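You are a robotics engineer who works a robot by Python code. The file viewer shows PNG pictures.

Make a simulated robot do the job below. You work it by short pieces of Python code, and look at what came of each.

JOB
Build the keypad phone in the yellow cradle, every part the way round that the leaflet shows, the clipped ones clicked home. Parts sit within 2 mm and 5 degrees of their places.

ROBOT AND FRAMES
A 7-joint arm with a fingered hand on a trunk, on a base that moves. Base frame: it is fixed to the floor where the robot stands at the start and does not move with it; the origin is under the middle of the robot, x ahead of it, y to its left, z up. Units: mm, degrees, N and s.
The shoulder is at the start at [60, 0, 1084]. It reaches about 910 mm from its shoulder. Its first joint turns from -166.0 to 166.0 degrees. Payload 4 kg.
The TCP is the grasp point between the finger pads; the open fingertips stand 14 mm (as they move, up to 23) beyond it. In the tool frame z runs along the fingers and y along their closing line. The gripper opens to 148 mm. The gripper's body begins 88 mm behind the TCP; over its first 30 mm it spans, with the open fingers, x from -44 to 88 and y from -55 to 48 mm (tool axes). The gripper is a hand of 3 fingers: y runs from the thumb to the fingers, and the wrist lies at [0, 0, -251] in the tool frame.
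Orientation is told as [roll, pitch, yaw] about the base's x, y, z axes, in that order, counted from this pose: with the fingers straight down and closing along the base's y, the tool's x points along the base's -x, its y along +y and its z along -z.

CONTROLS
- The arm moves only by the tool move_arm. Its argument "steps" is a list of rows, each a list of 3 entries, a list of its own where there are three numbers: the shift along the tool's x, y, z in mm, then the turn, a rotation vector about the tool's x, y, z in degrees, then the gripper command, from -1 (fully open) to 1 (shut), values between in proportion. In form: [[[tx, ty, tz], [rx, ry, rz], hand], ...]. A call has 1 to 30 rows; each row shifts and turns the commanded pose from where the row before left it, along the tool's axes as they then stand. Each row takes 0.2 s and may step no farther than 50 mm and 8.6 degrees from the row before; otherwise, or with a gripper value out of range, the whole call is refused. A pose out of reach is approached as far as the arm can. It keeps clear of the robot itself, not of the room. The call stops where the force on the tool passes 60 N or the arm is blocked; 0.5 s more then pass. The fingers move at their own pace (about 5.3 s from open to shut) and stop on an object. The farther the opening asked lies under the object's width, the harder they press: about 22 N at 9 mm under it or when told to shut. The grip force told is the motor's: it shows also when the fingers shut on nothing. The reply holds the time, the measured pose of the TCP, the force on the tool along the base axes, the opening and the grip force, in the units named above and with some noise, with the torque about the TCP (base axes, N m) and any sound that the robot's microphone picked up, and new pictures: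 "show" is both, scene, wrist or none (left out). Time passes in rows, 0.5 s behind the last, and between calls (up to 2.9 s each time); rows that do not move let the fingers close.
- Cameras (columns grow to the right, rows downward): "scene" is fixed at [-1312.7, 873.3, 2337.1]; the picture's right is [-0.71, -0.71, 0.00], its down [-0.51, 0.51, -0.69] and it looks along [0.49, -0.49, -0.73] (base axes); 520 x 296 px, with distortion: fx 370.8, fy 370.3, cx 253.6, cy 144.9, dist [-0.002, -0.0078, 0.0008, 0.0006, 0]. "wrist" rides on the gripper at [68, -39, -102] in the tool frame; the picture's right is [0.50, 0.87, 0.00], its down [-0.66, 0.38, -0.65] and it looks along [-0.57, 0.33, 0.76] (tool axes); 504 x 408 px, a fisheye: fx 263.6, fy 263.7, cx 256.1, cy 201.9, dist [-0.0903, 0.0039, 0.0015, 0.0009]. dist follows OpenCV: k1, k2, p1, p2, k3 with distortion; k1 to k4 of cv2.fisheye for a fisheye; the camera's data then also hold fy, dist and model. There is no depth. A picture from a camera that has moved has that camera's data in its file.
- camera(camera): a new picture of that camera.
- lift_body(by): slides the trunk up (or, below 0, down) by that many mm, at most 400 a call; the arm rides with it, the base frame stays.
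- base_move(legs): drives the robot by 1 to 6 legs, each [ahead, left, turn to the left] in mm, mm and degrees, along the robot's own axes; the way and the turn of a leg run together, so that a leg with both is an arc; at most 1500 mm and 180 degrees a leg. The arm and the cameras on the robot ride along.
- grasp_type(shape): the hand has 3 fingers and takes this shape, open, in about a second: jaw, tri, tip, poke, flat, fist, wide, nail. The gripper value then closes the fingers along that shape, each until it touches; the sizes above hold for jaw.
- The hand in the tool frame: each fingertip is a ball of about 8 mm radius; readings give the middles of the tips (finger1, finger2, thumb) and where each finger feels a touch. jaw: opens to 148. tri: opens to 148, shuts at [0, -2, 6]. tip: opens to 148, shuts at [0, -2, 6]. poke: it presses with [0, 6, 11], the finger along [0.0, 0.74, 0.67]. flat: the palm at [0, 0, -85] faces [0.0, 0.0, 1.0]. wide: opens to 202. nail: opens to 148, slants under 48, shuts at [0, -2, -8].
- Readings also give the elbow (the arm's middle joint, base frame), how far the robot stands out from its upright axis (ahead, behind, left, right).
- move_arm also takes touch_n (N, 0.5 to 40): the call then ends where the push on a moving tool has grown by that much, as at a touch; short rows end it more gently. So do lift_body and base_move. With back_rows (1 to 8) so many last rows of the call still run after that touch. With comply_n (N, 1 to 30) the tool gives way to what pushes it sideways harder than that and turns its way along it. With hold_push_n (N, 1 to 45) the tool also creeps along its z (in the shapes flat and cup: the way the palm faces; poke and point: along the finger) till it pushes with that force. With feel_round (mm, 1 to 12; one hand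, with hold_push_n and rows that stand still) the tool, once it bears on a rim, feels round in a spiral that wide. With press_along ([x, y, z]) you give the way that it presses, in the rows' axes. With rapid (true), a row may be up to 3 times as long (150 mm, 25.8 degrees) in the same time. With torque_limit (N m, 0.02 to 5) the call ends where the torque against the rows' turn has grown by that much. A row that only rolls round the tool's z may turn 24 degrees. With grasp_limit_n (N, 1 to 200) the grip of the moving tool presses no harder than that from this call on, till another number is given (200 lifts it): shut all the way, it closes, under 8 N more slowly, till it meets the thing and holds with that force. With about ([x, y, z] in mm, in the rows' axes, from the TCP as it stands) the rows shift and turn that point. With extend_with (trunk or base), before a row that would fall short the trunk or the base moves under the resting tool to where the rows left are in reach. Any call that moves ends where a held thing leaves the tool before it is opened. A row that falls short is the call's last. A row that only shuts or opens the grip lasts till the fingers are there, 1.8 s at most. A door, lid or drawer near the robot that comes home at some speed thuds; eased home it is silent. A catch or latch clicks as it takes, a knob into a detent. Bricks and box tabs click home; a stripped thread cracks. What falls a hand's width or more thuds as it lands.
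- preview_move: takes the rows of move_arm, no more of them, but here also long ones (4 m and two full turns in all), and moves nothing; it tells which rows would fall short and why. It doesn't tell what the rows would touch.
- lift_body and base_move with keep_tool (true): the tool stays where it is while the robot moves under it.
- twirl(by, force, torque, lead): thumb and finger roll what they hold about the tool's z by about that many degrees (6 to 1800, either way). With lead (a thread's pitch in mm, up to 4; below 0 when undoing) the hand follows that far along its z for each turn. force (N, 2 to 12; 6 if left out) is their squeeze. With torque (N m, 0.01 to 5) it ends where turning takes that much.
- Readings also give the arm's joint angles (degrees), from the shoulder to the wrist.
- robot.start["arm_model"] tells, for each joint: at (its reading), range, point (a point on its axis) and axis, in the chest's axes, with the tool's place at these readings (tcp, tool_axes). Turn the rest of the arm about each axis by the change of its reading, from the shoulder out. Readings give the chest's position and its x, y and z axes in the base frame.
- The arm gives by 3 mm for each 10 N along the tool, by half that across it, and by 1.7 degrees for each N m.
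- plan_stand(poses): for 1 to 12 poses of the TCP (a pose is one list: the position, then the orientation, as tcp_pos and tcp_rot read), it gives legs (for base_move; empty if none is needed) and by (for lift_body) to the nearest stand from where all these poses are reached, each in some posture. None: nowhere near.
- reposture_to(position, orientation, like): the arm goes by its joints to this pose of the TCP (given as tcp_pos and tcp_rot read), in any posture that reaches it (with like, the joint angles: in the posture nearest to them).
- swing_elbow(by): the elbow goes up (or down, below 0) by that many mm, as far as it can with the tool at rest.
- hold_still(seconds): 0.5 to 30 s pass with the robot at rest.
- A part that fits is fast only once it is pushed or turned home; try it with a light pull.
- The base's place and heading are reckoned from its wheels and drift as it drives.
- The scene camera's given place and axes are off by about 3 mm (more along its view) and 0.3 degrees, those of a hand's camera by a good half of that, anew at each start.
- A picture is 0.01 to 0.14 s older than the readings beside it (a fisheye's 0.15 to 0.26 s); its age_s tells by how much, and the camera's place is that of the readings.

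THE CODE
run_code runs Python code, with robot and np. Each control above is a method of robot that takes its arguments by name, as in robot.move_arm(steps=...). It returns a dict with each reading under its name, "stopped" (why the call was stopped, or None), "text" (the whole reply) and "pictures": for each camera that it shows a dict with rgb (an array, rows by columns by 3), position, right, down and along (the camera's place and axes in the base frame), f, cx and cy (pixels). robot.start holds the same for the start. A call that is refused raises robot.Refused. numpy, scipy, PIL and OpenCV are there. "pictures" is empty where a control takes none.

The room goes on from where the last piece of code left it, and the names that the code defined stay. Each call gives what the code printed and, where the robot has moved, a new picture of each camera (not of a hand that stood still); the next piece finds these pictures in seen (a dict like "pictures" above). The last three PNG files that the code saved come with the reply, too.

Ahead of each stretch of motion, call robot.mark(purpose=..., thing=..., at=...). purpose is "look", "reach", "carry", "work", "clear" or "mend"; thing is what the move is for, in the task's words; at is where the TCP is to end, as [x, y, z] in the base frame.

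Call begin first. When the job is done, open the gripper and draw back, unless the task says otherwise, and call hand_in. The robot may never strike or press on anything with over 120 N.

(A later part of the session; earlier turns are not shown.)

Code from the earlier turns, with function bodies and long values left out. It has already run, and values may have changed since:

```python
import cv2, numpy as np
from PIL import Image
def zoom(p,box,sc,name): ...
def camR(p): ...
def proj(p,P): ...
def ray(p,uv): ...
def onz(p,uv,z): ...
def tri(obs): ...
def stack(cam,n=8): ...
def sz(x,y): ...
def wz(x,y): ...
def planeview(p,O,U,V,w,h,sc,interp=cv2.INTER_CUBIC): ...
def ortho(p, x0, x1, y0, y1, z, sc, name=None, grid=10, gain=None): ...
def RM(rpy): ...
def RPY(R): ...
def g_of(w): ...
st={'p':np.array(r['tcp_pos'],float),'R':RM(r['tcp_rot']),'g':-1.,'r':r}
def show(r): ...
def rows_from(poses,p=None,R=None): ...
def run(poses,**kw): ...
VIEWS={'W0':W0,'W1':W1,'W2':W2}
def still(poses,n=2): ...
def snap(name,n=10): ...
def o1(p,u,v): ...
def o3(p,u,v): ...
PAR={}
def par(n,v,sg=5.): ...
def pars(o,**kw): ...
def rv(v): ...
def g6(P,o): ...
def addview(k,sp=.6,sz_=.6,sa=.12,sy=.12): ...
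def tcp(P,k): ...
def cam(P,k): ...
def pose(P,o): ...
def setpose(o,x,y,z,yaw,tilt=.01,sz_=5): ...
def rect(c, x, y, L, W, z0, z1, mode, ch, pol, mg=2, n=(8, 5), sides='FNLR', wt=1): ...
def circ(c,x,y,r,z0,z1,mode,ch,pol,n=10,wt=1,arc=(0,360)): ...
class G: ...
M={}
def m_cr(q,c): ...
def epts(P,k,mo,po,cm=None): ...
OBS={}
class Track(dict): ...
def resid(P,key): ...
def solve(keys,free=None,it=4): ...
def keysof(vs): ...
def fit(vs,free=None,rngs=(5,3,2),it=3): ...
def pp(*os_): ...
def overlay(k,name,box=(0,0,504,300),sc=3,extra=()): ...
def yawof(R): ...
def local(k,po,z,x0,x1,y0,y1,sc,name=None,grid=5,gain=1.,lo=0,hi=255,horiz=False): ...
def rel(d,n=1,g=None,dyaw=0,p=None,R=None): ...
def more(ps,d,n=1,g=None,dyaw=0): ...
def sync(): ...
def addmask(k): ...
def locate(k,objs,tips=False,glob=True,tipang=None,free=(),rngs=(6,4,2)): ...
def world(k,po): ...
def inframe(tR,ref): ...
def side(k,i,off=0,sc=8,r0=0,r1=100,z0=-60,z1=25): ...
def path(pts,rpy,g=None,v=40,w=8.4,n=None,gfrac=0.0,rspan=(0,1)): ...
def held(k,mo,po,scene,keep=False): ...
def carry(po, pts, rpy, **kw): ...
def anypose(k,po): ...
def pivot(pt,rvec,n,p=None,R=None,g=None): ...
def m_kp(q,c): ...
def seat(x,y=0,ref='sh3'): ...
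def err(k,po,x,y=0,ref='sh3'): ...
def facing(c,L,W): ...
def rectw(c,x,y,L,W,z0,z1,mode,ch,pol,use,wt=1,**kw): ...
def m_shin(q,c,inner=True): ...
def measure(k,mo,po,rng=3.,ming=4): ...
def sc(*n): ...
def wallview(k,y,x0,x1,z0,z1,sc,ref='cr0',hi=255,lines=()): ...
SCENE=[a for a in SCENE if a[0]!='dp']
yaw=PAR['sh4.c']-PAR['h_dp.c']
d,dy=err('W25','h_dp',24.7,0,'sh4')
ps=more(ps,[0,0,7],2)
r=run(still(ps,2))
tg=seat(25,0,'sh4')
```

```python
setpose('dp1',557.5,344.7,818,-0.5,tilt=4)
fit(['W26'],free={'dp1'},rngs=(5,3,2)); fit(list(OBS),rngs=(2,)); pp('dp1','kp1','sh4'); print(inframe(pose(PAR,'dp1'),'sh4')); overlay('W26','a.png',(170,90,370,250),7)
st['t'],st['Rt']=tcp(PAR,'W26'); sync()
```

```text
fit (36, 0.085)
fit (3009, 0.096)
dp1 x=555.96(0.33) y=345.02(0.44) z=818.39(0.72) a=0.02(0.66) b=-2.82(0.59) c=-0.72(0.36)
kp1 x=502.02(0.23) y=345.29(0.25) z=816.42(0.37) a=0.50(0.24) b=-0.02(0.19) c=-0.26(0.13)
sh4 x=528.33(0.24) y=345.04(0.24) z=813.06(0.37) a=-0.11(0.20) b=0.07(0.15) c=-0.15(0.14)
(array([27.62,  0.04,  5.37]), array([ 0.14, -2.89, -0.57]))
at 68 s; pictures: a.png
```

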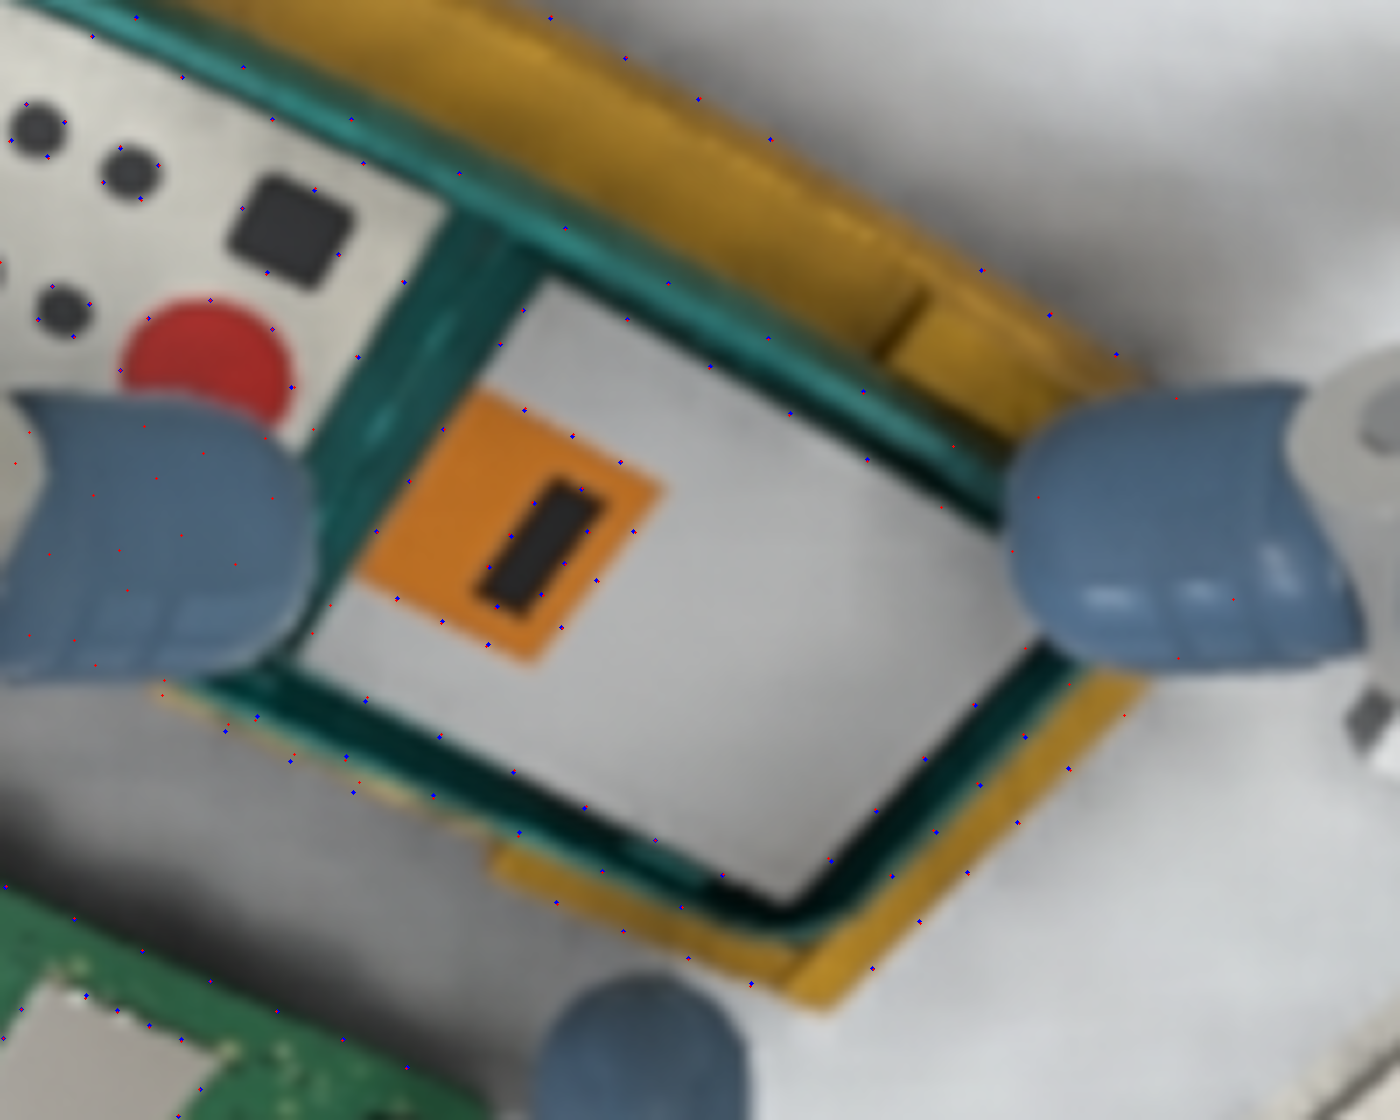

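```python
robot.mark(purpose="mend",thing="display",at=[582,345,821])
r=run(path([[580,345.2,829],[587,345.3,825]],[0,0,-89.5],v=14))
r=run(rel([0,0,-6],7),touch_n=2)
r=run(rel([-5.5,0,0],6),hold_push_n=2.5)
r=run(still(rel([0,0,8],2),3))
snap('W27'); setpose('dp2',553.4,345,817.4,-0.3,tilt=4)
locate('W27',sc('cr','kp','bd','cv')+[('sh_rim','sh4'),('dp_in','dp2')],free={'dp2'},rngs=(5,3,2)); pp('dp2','kp1','sh4'); print(inframe(pose(PAR,'dp2'),'sh4')); overlay('W27','a.png',(60,30,320,250),5)
```

```text
time_s: 69.5 | tcp_pos: [587.7, 344.8, 827.3] | tcp_rot: [0.0, -0.2, -89.3] | wrist_force: [0.2, 0.9, -0.2] | wrist_torque: [0.02, 0.02, 0.01] | width: 52.9 | grip_force: 0.1 | fingertips: [[30.1, 16.7, -4.6], [-30.0, 17.4, -5.7], [0.0, -34.0, -5.4]] | joint angles: [-10.5, 48.3, -10.5, 87.7, 10.8, 45.0, -5.2] | joints allow a turn about the tool's z of: [210.0, -210.0]
time_s: 71.6 | tcp_pos: [587.8, 345.2, 822.0] | tcp_rot: [0.0, -0.2, -89.3] | wrist_force: [-0.5, 0.7, 2.7] | wrist_torque: [0.01, 0.06, -0.01] | width: 52.6 | grip_force: 0.1 | fingertips: [[30.1, 16.7, -4.6], [-30.0, 17.4, -5.7], [0.0, -34.0, -5.4]] | touch: [-, -, [0.7, -31.2, 3.4]] | joint angles: [-10.3, 49.0, -10.4, 87.4, 10.9, 44.6, -5.3] | joints allow a turn about the tool's z of: [210.0, -210.0] | stopped in row 7: the force on the tool changed by as much as was asked; the commanded pose now lies on the row's line, as far along as the tool got
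time_s: 73.1 | tcp_pos: [582.1, 345.5, 821.3] | tcp_rot: [0.0, -0.2, -89.3] | wrist_force: [0.3, -1.4, 0.6] | wrist_torque: [-0.02, 0.02, 0.01] | width: 52.6 | grip_force: 0.0 | fingertips: [[30.1, 16.7, -4.6], [-30.0, 17.4, -5.7], [0.1, -34.8, -3.7]] | touch: [-, -, [1.4, -31.1, 4.6]] | joint angles: [-10.4, 48.2, -10.3, 89.0, 10.9, 43.7, -5.4] | joints allow a turn about the tool's z of: [210.0, -210.0]
time_s: 74.2 | tcp_pos: [582.1, 345.1, 828.4] | tcp_rot: [0.1, -0.2, -89.3] | wrist_force: [-0.9, -0.3, -0.4] | mean force: [-0.4, 0.02, 0.0] | wrist_torque: [0.0, 0.01, 0.02] | width: 52.8 | grip_force: 0.1 | fingertips: [[30.1, 16.7, -4.6], [-30.0, 17.4, -5.7], [0.2, -33.8, -4.4]] | joint angles: [-10.5, 47.4, -10.4, 89.1, 10.7, 44.4, -5.2] | joints allow a turn about the tool's z of: [210.0, -210.0]
fit (192, 0.069)
fit (3203, 0.094)
W27 tcp [581.83 346.03 828.86] [  0.07  -0.14 -89.38] cmd [582.1 345.5 829.3] [  0.   -0.2 -89.3] vis-read [-0.28  0.07  0.14  0.09  0.   -0.02]
dp2 x=553.37(0.24) y=345.39(0.38) z=817.99(0.63) a=-0.20(0.68) b=0.35(0.94) c=0.11(0.45)
kp1 x=502.15(0.22) y=345.30(0.24) z=816.41(0.36) a=0.40(0.21) b=0.06(0.16) c=-0.33(0.11)
sh4 x=528.49(0.23) y=344.99(0.23) z=812.97(0.36) a=0.00(0.17) b=-0.17(0.14) c=-0.17(0.13)
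(array([24.89,  0.47,  4.94]), array([-0.21,  0.51,  0.28]))
at 74 s; pictures: scene, wrist, a.png
```

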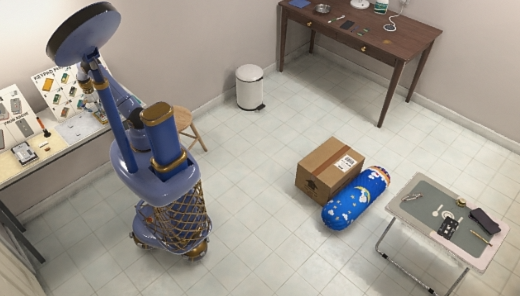

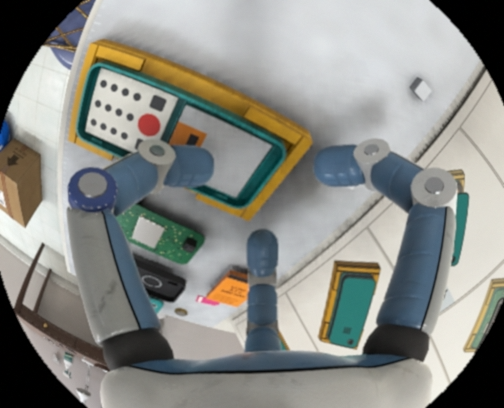

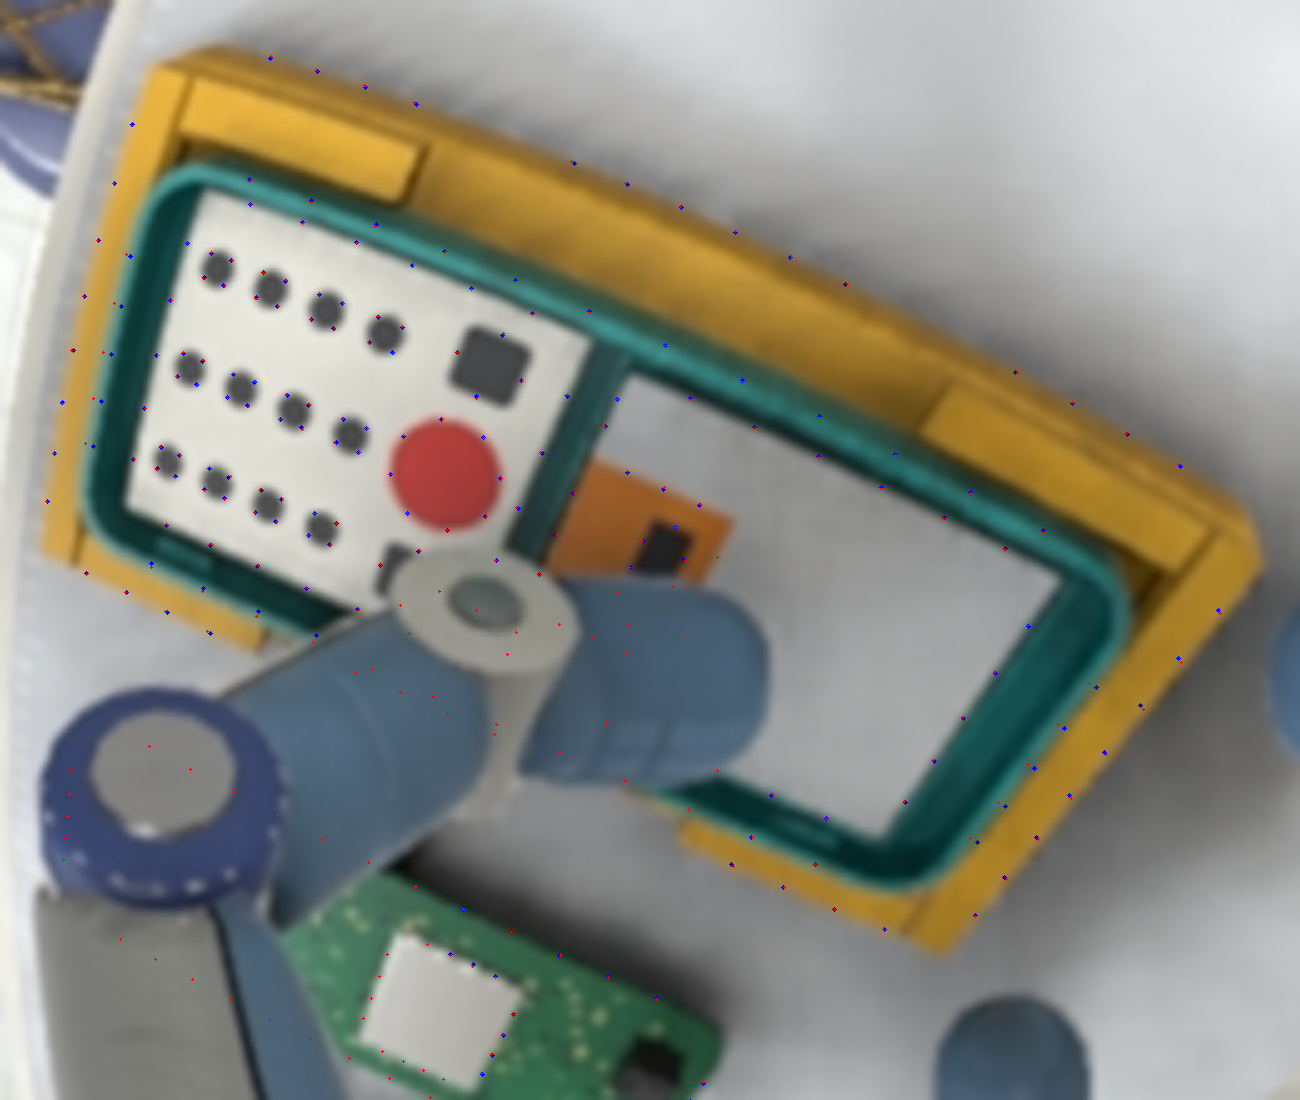

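```python
SCENE=[a for a in SCENE if not a[0].startswith('sh')]+[('sh_rim','sh4'),('dp_in','dp2')]
tg=seat(-28.5,0,'bd0'); yaw=PAR['bd0.c']-90
robot.mark(purpose="reach",thing="circuit board",at=[float(tg[0]),float(tg[1]),804])
r=run(still(path([[570,335,843],[tg[0],tg[1],845],[tg[0],tg[1],823]],[0,0,yaw],g=g_of(56.1),v=26),3))
snap('W28'); locate('W28',sc('cr','sh','kp','dp','bd','cv'))
pp('bd','bd0','dp2','kp1','sh4'); overlay('W28','a.png',(130,0,500,340),4)
Image.fromarray(np.hstack([local('W28','bd0',1.1,-60,60,-30,30,8,grid=10),local('W28','fr0',6,-60,60,-35,35,8,grid=10,hi=150),local('W2','fr0',6,-60,60,-30,30,8,grid=10,hi=150)])).save('b.png')
```

```text
time_s: 76.1 | tcp_pos: [494.7, 259.8, 822.7] | tcp_rot: [0.1, 0.1, -93.6] | wrist_force: [-0.1, 0.2, -0.3] | mean force: [-0.18, -0.03, 0.02] | wrist_torque: [0.0, -0.01, -0.01] | width: 56.1 | grip_force: 0.1 | fingertips: [[30.6, 18.4, -3.3], [-31.1, 18.0, -2.8], [0.2, -36.3, -3.6]] | joint angles: [-0.9, 38.2, -10.2, 110.0, 12.1, 32.7, -14.0] | joints allow a turn about the tool's z of: [230.0, -220.0]
fit (231, 0.196)
fit (3434, 0.092)
W28 tcp [495.89 261.78 822.43] [  0.13   0.29 -93.68] cmd [495.21 261.76 823.  ] [  0.     0.   -93.59] vis-read [ 0.34  1.45 -0.05  0.16 -0.09 -0.05]
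bd L=107.18(0.23) W=43.34(0.23) t=0.90(0.22) sx=13.81(0.09) sy=0.11(0.12) sL=20.26(0.08) sW=28.01(0.10) sz=2.09(0.17)
bd0 x=523.63(0.27) y=259.78(0.30) z=809.19(0.38) a=0.00(0.01) b=0.00(0.01) c=-3.48(0.12)
dp2 x=553.38(0.23) y=344.66(0.22) z=816.84(0.35) a=0.12(0.37) b=-0.80(0.27) c=0.54(0.19)
kp1 x=502.07(0.22) y=345.01(0.23) z=816.18(0.34) a=0.22(0.16) b=0.05(0.13) c=-0.27(0.09)
sh4 x=528.52(0.22) y=344.72(0.22) z=812.79(0.35) a=-0.13(0.16) b=-0.03(0.11) c=-0.19(0.11)
at 76 s; pictures: scene, wrist, a.png, b.png
```

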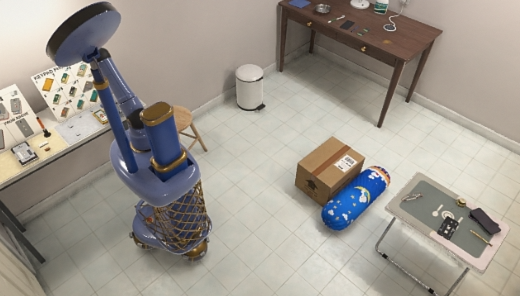

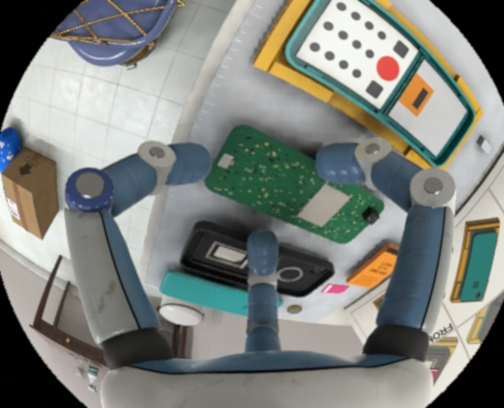

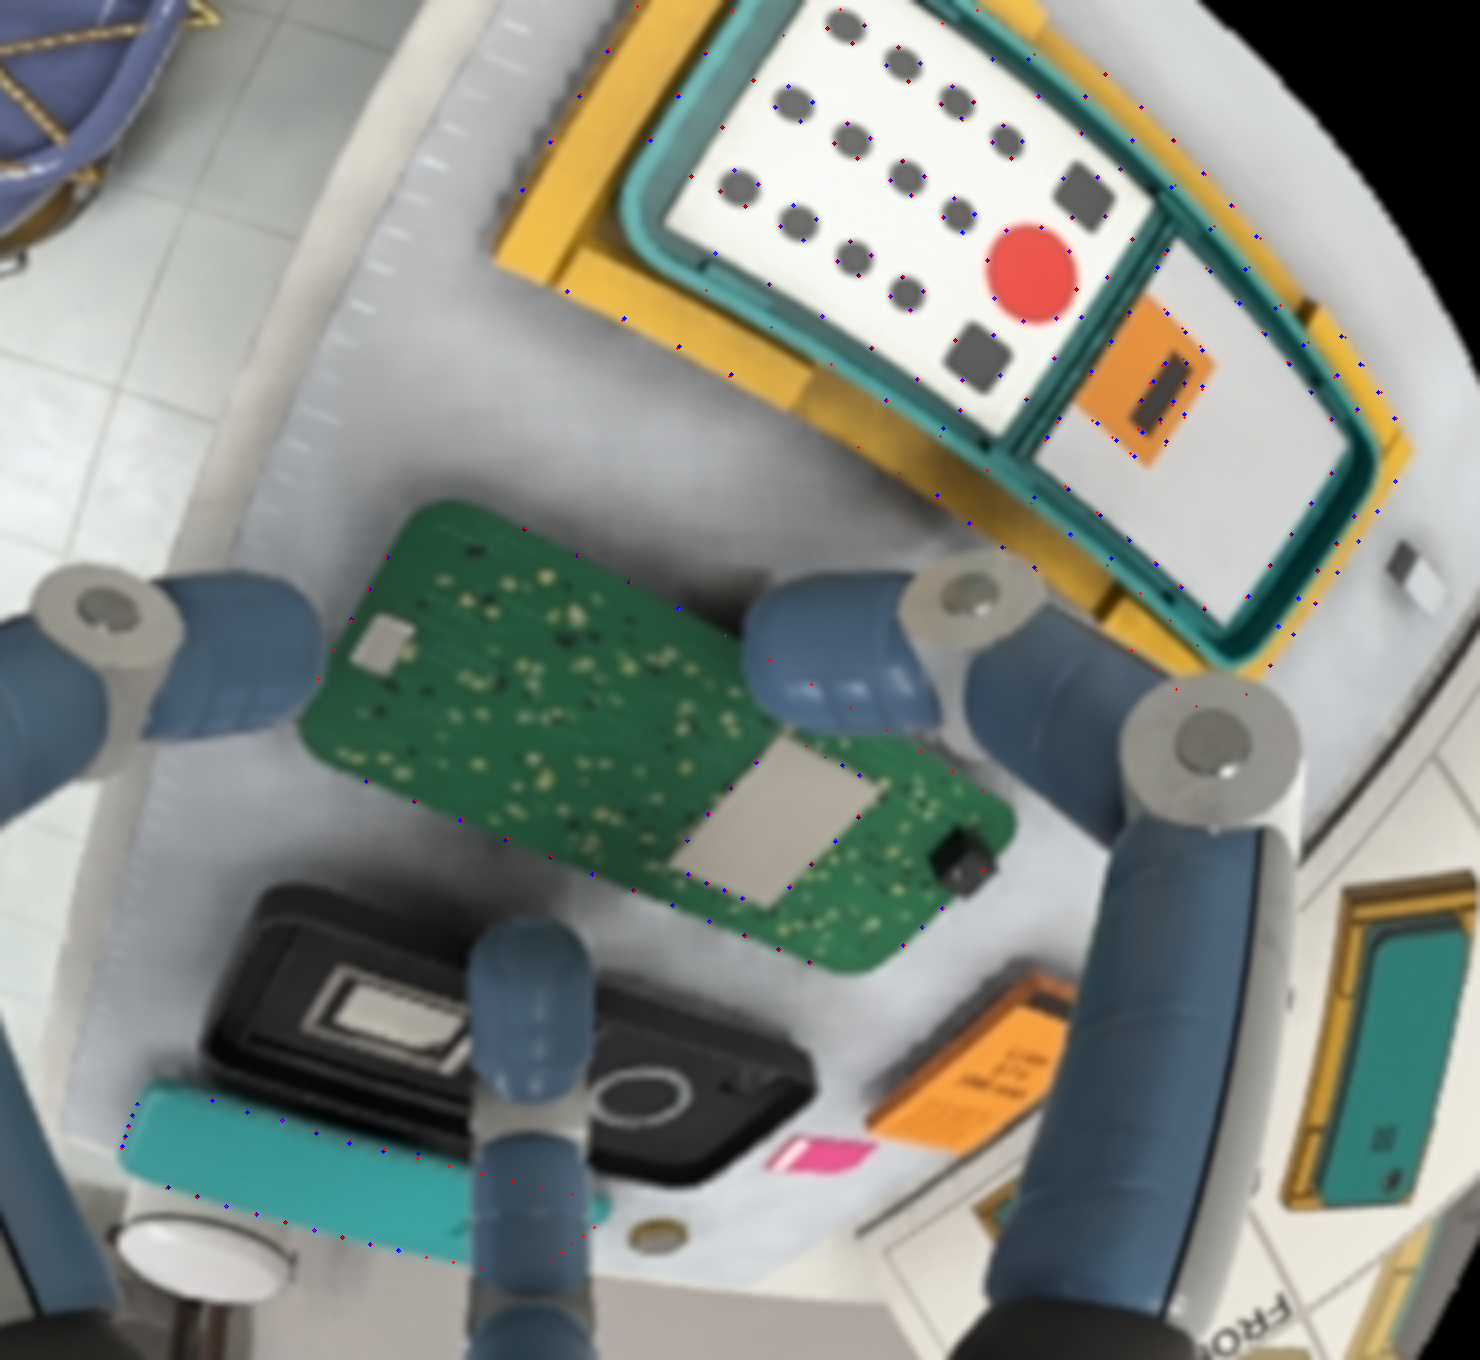

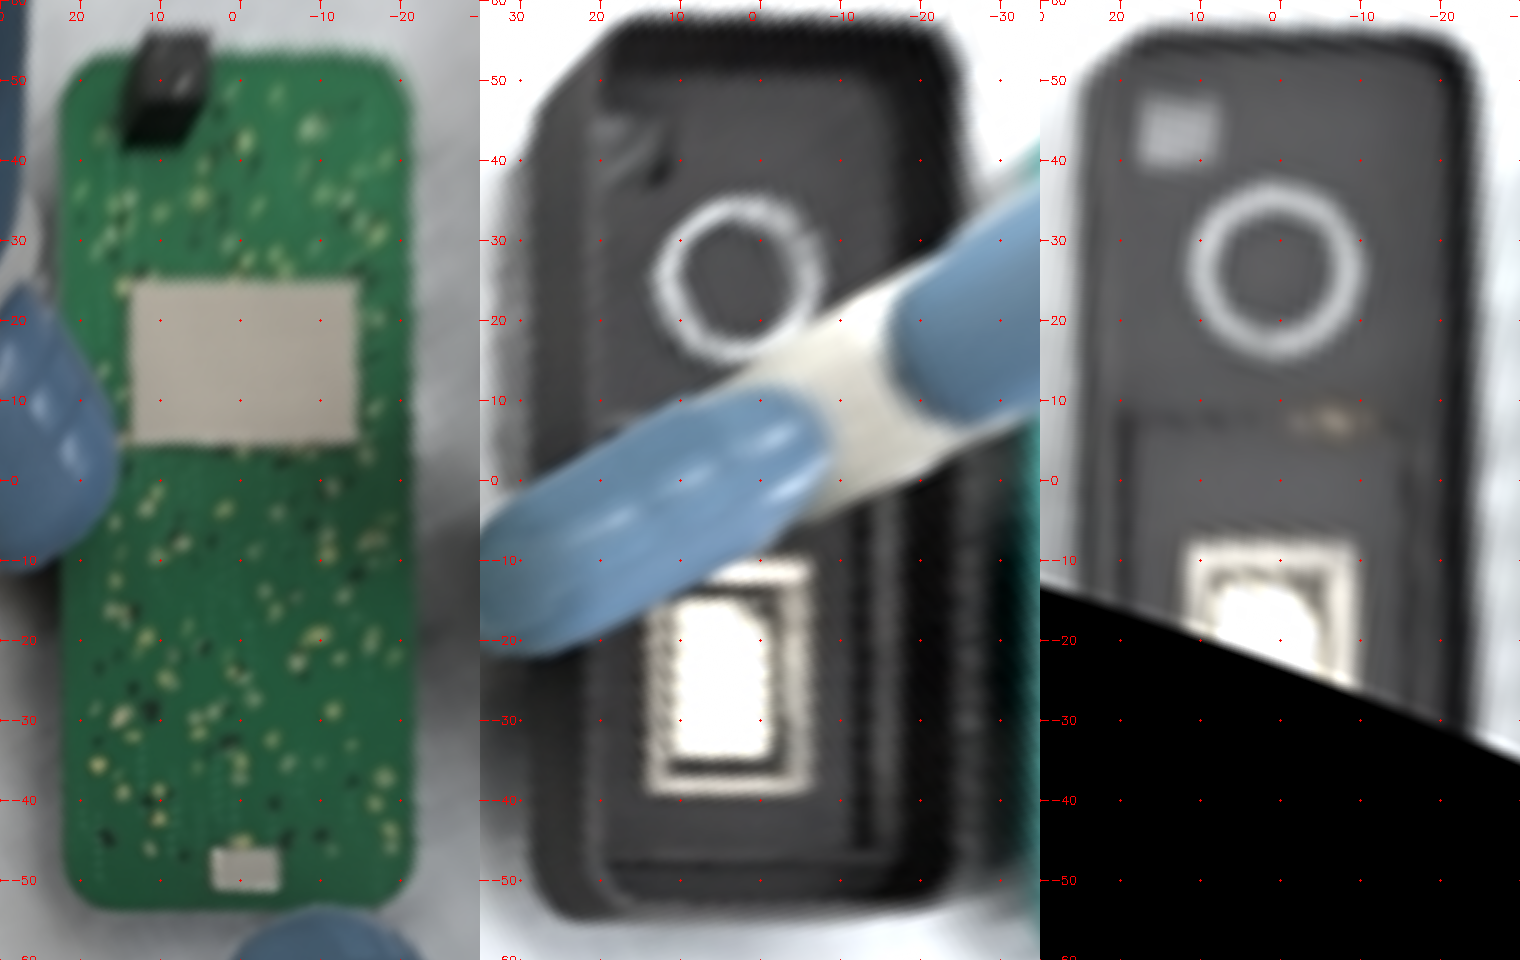

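```python
pars('bd',ux=(-48.6,1),uy=(0,1),uL=(5,.5),uW=(8,.5),uz=(2,1))
M['bd']=lambda q,c: rect(c,0,0,q.L,q.W,0,q.t,'sil','GR',-1,mg=9,n=(12,5),wt=.6)+rect(c,q.sx,q.sy,q.sL,q.sW,0,q.sz,'top','R',-1,mg=3,n=(4,4))+rect(c,q.ux,q.uy,q.uL,q.uW,0,q.uz,'top','R',-1,mg=1.5,n=(1,2),wt=1 if np.linalg.norm(c)<220 else 0)
tg=seat(-28.4,0.2,'bd0'); yaw=PAR['bd0.c']-90
ps=path([[tg[0],tg[1],812]],[0,0,yaw],n=3); ps=more(ps,[0,0,-6],6)
r=run(ps,touch_n=2)
r=run(still(rel([0,0,-6.6],2,g=g_of(45.5)),3),grasp_limit_n=3.2)
snap('W29'); setpose('h_bd',0,28.4,6,90,tilt=3); held('W29','bd','h_bd',sc('cr','sh','kp','dp','cv')); zoom(VIEWS['W29'],(160,100,410,290),5,'a.png')
```

```text
time_s: 78.5 | tcp_pos: [495.0, 261.5, 809.5] | tcp_rot: [-0.3, -0.3, -93.6] | wrist_force: [-1.0, -0.4, 0.4] | wrist_torque: [0.01, -0.01, 0.0] | width: 56.1 | grip_force: 0.1 | fingertips: [[30.6, 18.4, -3.3], [-31.1, 18.0, -2.8], [0.2, -36.3, -3.6]] | touch: [-, -, [2.0, -33.9, 6.6]] | joint angles: [-1.0, 40.1, -10.1, 109.9, 12.1, 31.3, -13.8] | joints allow a turn about the tool's z of: [230.0, -220.0] | stopped in row 9: the force on the tool changed by as much as was asked; the commanded pose now lies on the row's line, as far along as the tool got
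time_s: 79.6 | tcp_pos: [492.9, 260.6, 804.5] | tcp_rot: [-0.4, -0.2, -93.7] | wrist_force: [0.1, 1.1, 8.4] | mean force: [-0.33, 0.82, 7.17] | wrist_torque: [0.05, 0.12, 0.01] | width: 50.0 | grip_force: 3.7 | fingertips: [[29.2, 16.0, -7.3], [-28.4, 16.0, -6.5], [-0.2, -32.1, -5.7]] | touch: [[22.0, 15.7, -6.1], [-22.6, 16.1, -6.4], [0.9, -28.4, 1.9]] | joint angles: [-0.8, 40.7, -9.9, 109.8, 12.2, 30.9, -13.9] | joints allow a turn about the tool's z of: [230.0, -220.0]
fit (216, 0.081)
W29 tcp [493.37 261.49 804.83] [ -0.43  -0.15 -93.68] cmd [495.  261.5 802.9] [ -0.3  -0.3 -93.6] vis-read [0.22 0.59 0.09 0.07 0.01 0.03]
h_bd x=-0.26(0.15) y=28.80(0.13) z=5.44(0.21) a=0.90(0.25) b=0.03(0.25) c=90.45(0.19)
world [522.16 259.91 810.05] [ 0.76  0.46 -3.22]
at 80 s; pictures: scene, wrist, a.png
```

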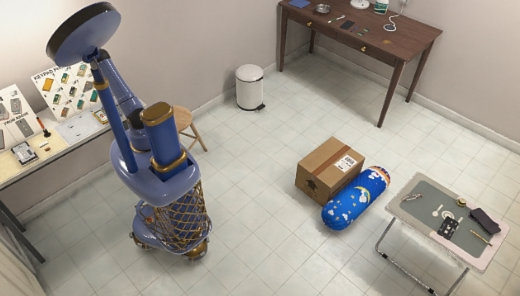

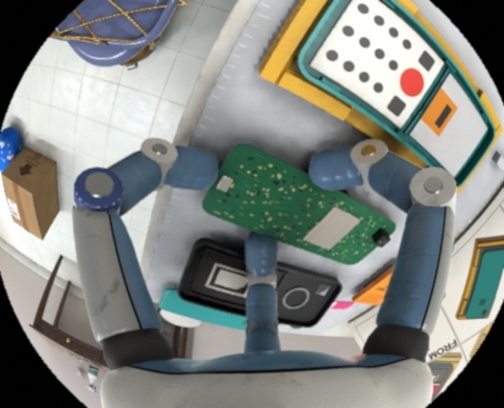

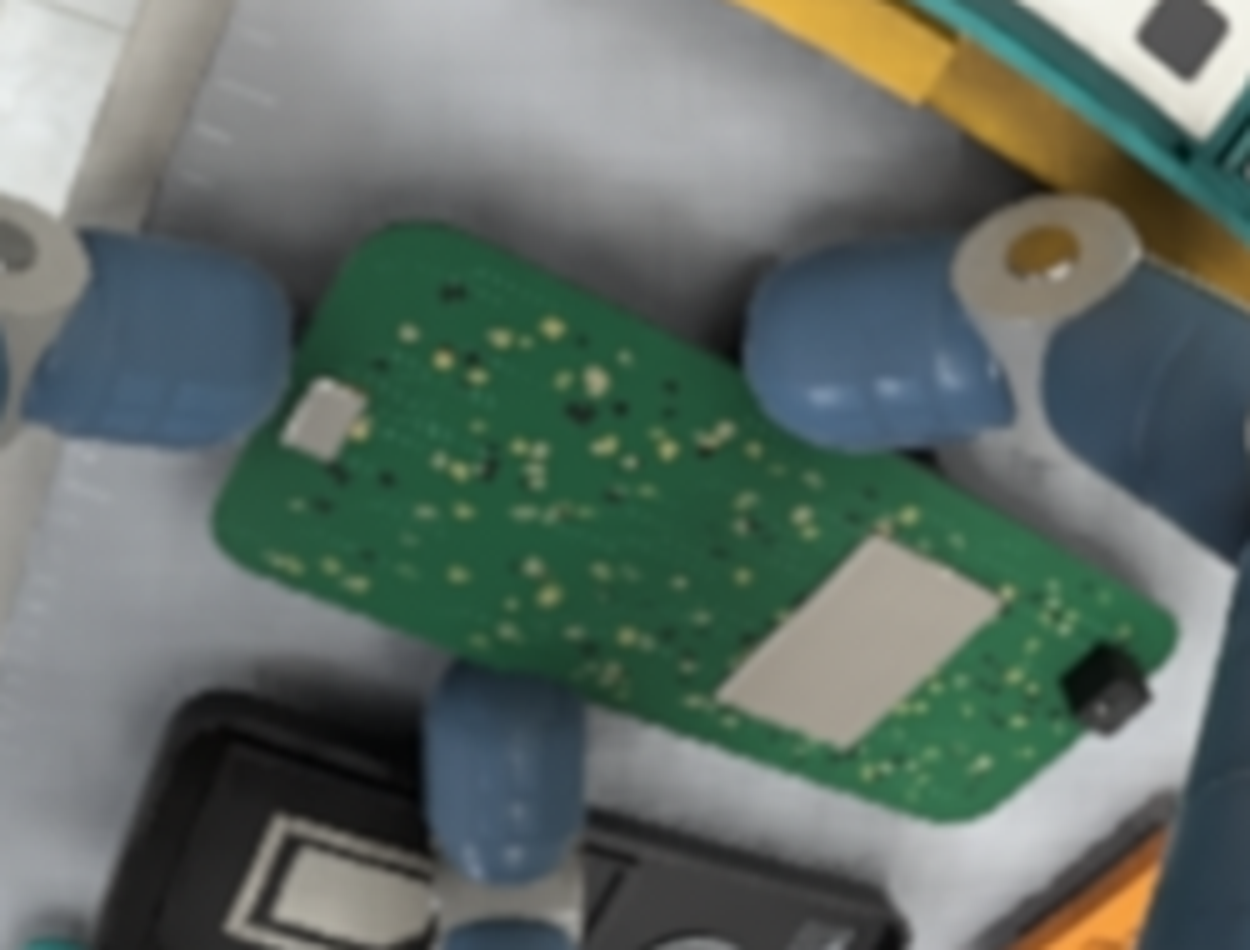

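```python
SCENE=[a for a in SCENE if a[0]!='bd']
robot.mark(purpose="carry",thing="circuit board",at=[500,345,826])
ps=rel([0,0.5,7],5); ps=more(ps,[0,1,10],3)
r=run(still(ps,2))
snap('W30'); held('W30','bd','h_bd',sc('cr','sh','kp','dp','cv')); overlay('W30','a.png',(130,100,410,350),5,extra=[('fr','fr0')])
```

```text
time_s: 81.5 | tcp_pos: [494.2, 261.2, 818.6] | tcp_rot: [-0.2, -0.2, -93.6] | wrist_force: [0.7, -0.3, -0.4] | wrist_torque: [0.0, -0.02, 0.01] | width: 47.6 | grip_force: 0.1 | fingertips: [[26.9, 14.3, -8.3], [-26.5, 16.2, -8.0], [0.4, -31.2, -7.9]] | touch: [[22.5, 17.3, -0.8], [-22.1, 17.0, -1.3], -] | joint angles: [-1.3, 38.8, -10.4, 110.0, 11.8, 32.4, -13.5] | joints allow a turn about the tool's z of: [230.0, -220.0] | stopped in row 8: the held thing left the tool; the commanded pose is now the measured one
fit (227, 0.099)
W30 tcp [494.78 261.99 816.44] [ -0.24  -0.09 -93.65] cmd [494.2 261.2 818.6] [ -0.2  -0.2 -93.6] vis-read [ 0.62  0.37 -2.32  0.13  0.02  0.05]
h_bd x=-0.39(0.17) y=28.21(0.16) z=2.25(0.24) a=0.34(0.28) b=-3.96(0.31) c=90.43(0.21)
world [522.97 260.59 818.58] [ 0.25 -3.71 -3.22]
at 82 s; pictures: scene, wrist, a.png
```

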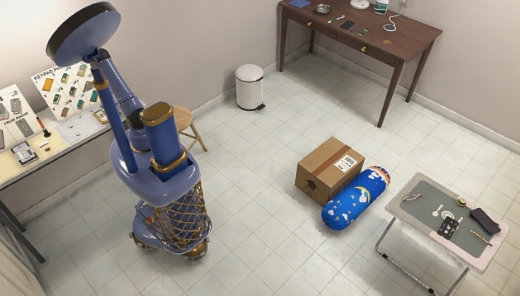

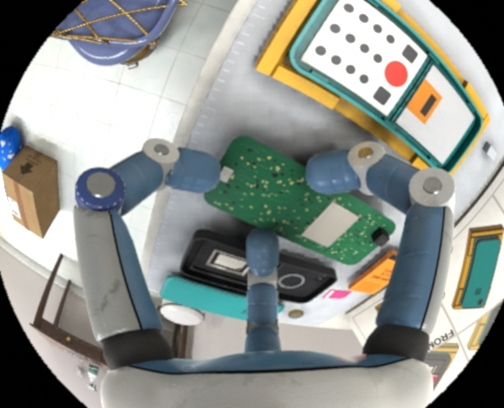

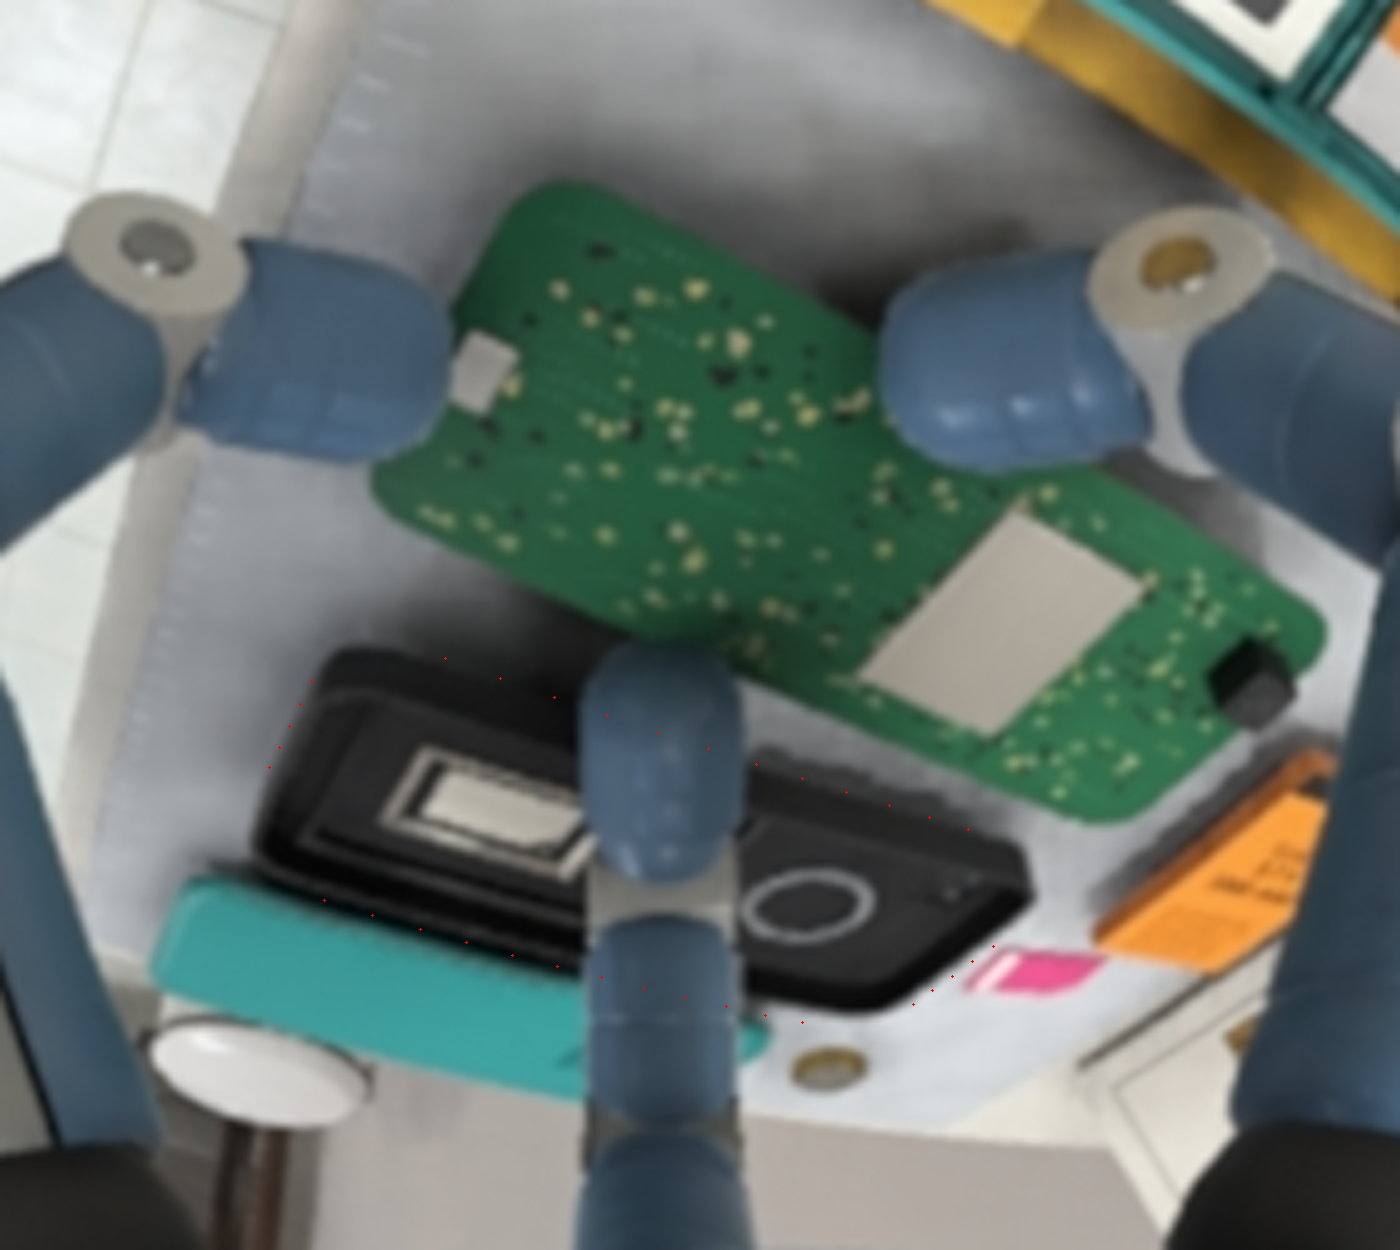

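```python
r=robot.hold_still(seconds=0.5); show(r); st['r']=r
snap('W31'); held('W31','bd','h_bd',sc('cr','sh','kp','dp','cv')); overlay('W31','a.png',(130,100,410,350),5,extra=[('bd','bd0')])
```

```text
time_s: 82.1 | tcp_pos: [494.2, 261.3, 818.2] | tcp_rot: [-0.2, -0.2, -93.6] | wrist_force: [-0.4, 0.1, 0.4] | mean force: [0.13, 0.06, 0.06] | wrist_torque: [-0.07, 0.02, -0.01] | width: 48.2 | grip_force: 0.0 | fingertips: [[26.8, 15.9, -7.1], [-26.7, 15.8, -7.7], [0.4, -31.2, -7.9]] | joint angles: [-1.3, 38.8, -10.4, 110.0, 11.7, 32.4, -13.5]
fit (230, 0.102)
W31 tcp [494.5  261.9  818.09] [ -0.28  -0.1  -93.64] cmd [494.78 261.99 816.44] [ -0.24  -0.09 -93.65] vis-read [ 0.34  0.23 -0.31  0.13  0.04  0.05]
h_bd x=0.04(0.19) y=29.53(0.17) z=0.56(0.27) a=0.51(0.28) b=3.90(0.25) c=90.07(0.20)
world [523.97 259.98 818.5 ] [ 0.41  4.17 -3.56]
at 82 s; pictures: scene, wrist, a.png
```

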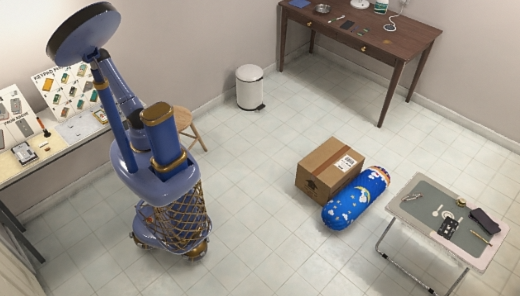

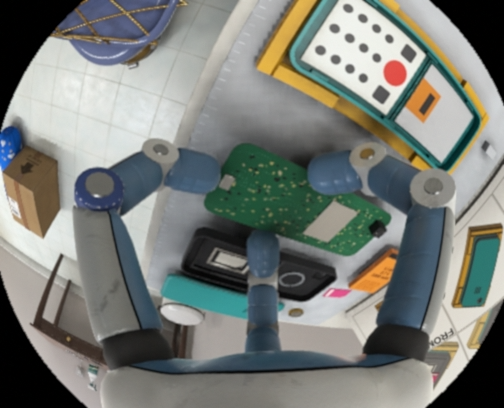

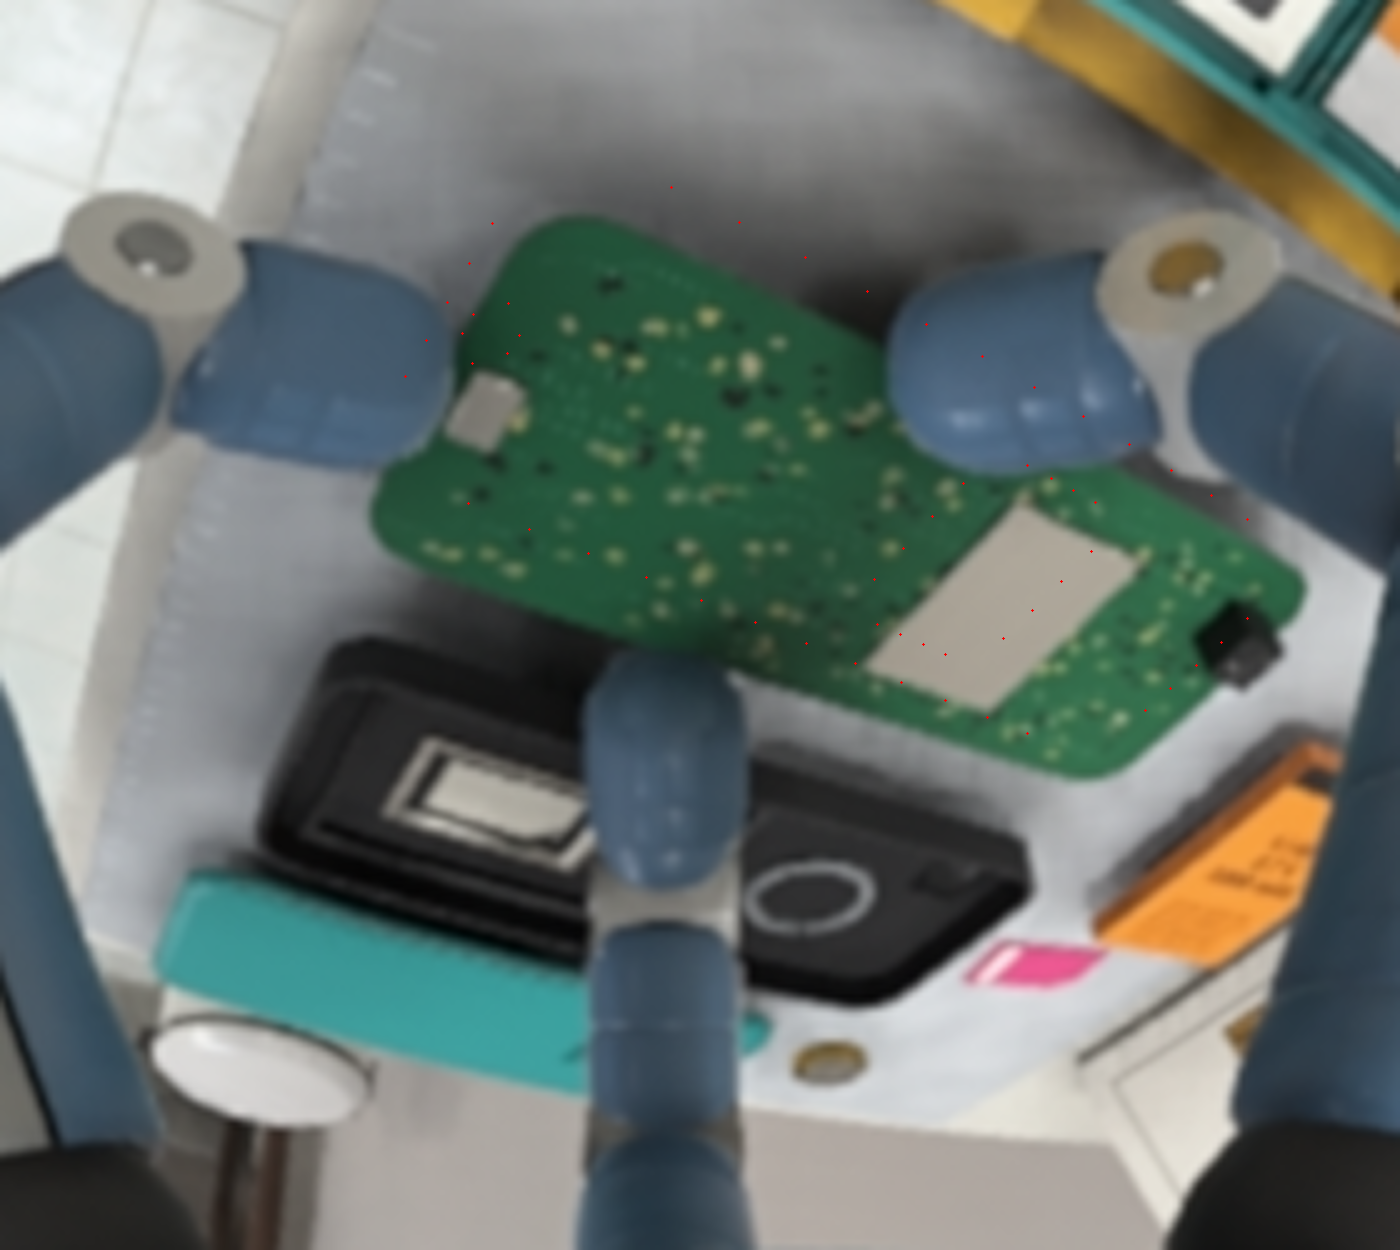

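```python
robot.mark(purpose="mend",thing="circuit board",at=[494.5,262,818])
r=run(rel([0,0,0],3,g=g_of(42.4)),grasp_limit_n=3.2)
snap('W32'); held('W32','bd','h_bd',sc('cr','sh','kp','dp','cv')); overlay('W32','a.png',(130,100,410,350),5,extra=[('bd','bd0')])
```

```text
time_s: 87.6 | tcp_pos: [494.2, 261.3, 818.2] | tcp_rot: [-0.2, -0.2, -93.6] | wrist_force: [0.5, -1.1, 0.1] | mean force: [-0.04, 0.0, -0.04] | wrist_torque: [-0.01, 0.04, -0.01] | width: 47.9 | grip_force: 0.1 | fingertips: [[27.1, 15.6, -7.3], [-26.8, 15.1, -8.6], [0.4, -31.2, -7.9]] | joint angles: [-1.3, 38.8, -10.4, 110.0, 11.7, 32.4, -13.5] | joints allow a turn about the tool's z of: [230.0, -220.0]
fit (231, 0.095)
W32 tcp [494.52 261.9  817.98] [ -0.3   -0.09 -93.62] cmd [494.5  261.9  818.09] [ -0.28  -0.1  -93.64] vis-read [ 0.35  0.18 -0.42  0.13  0.06  0.07]
h_bd x=0.10(0.21) y=29.67(0.21) z=0.10(0.31) a=0.40(0.29) b=4.02(0.26) c=90.35(0.20)
world [524.12 259.93 817.93] [ 0.31  4.32 -3.26]
at 88 s; pictures: scene, wrist, a.png
```

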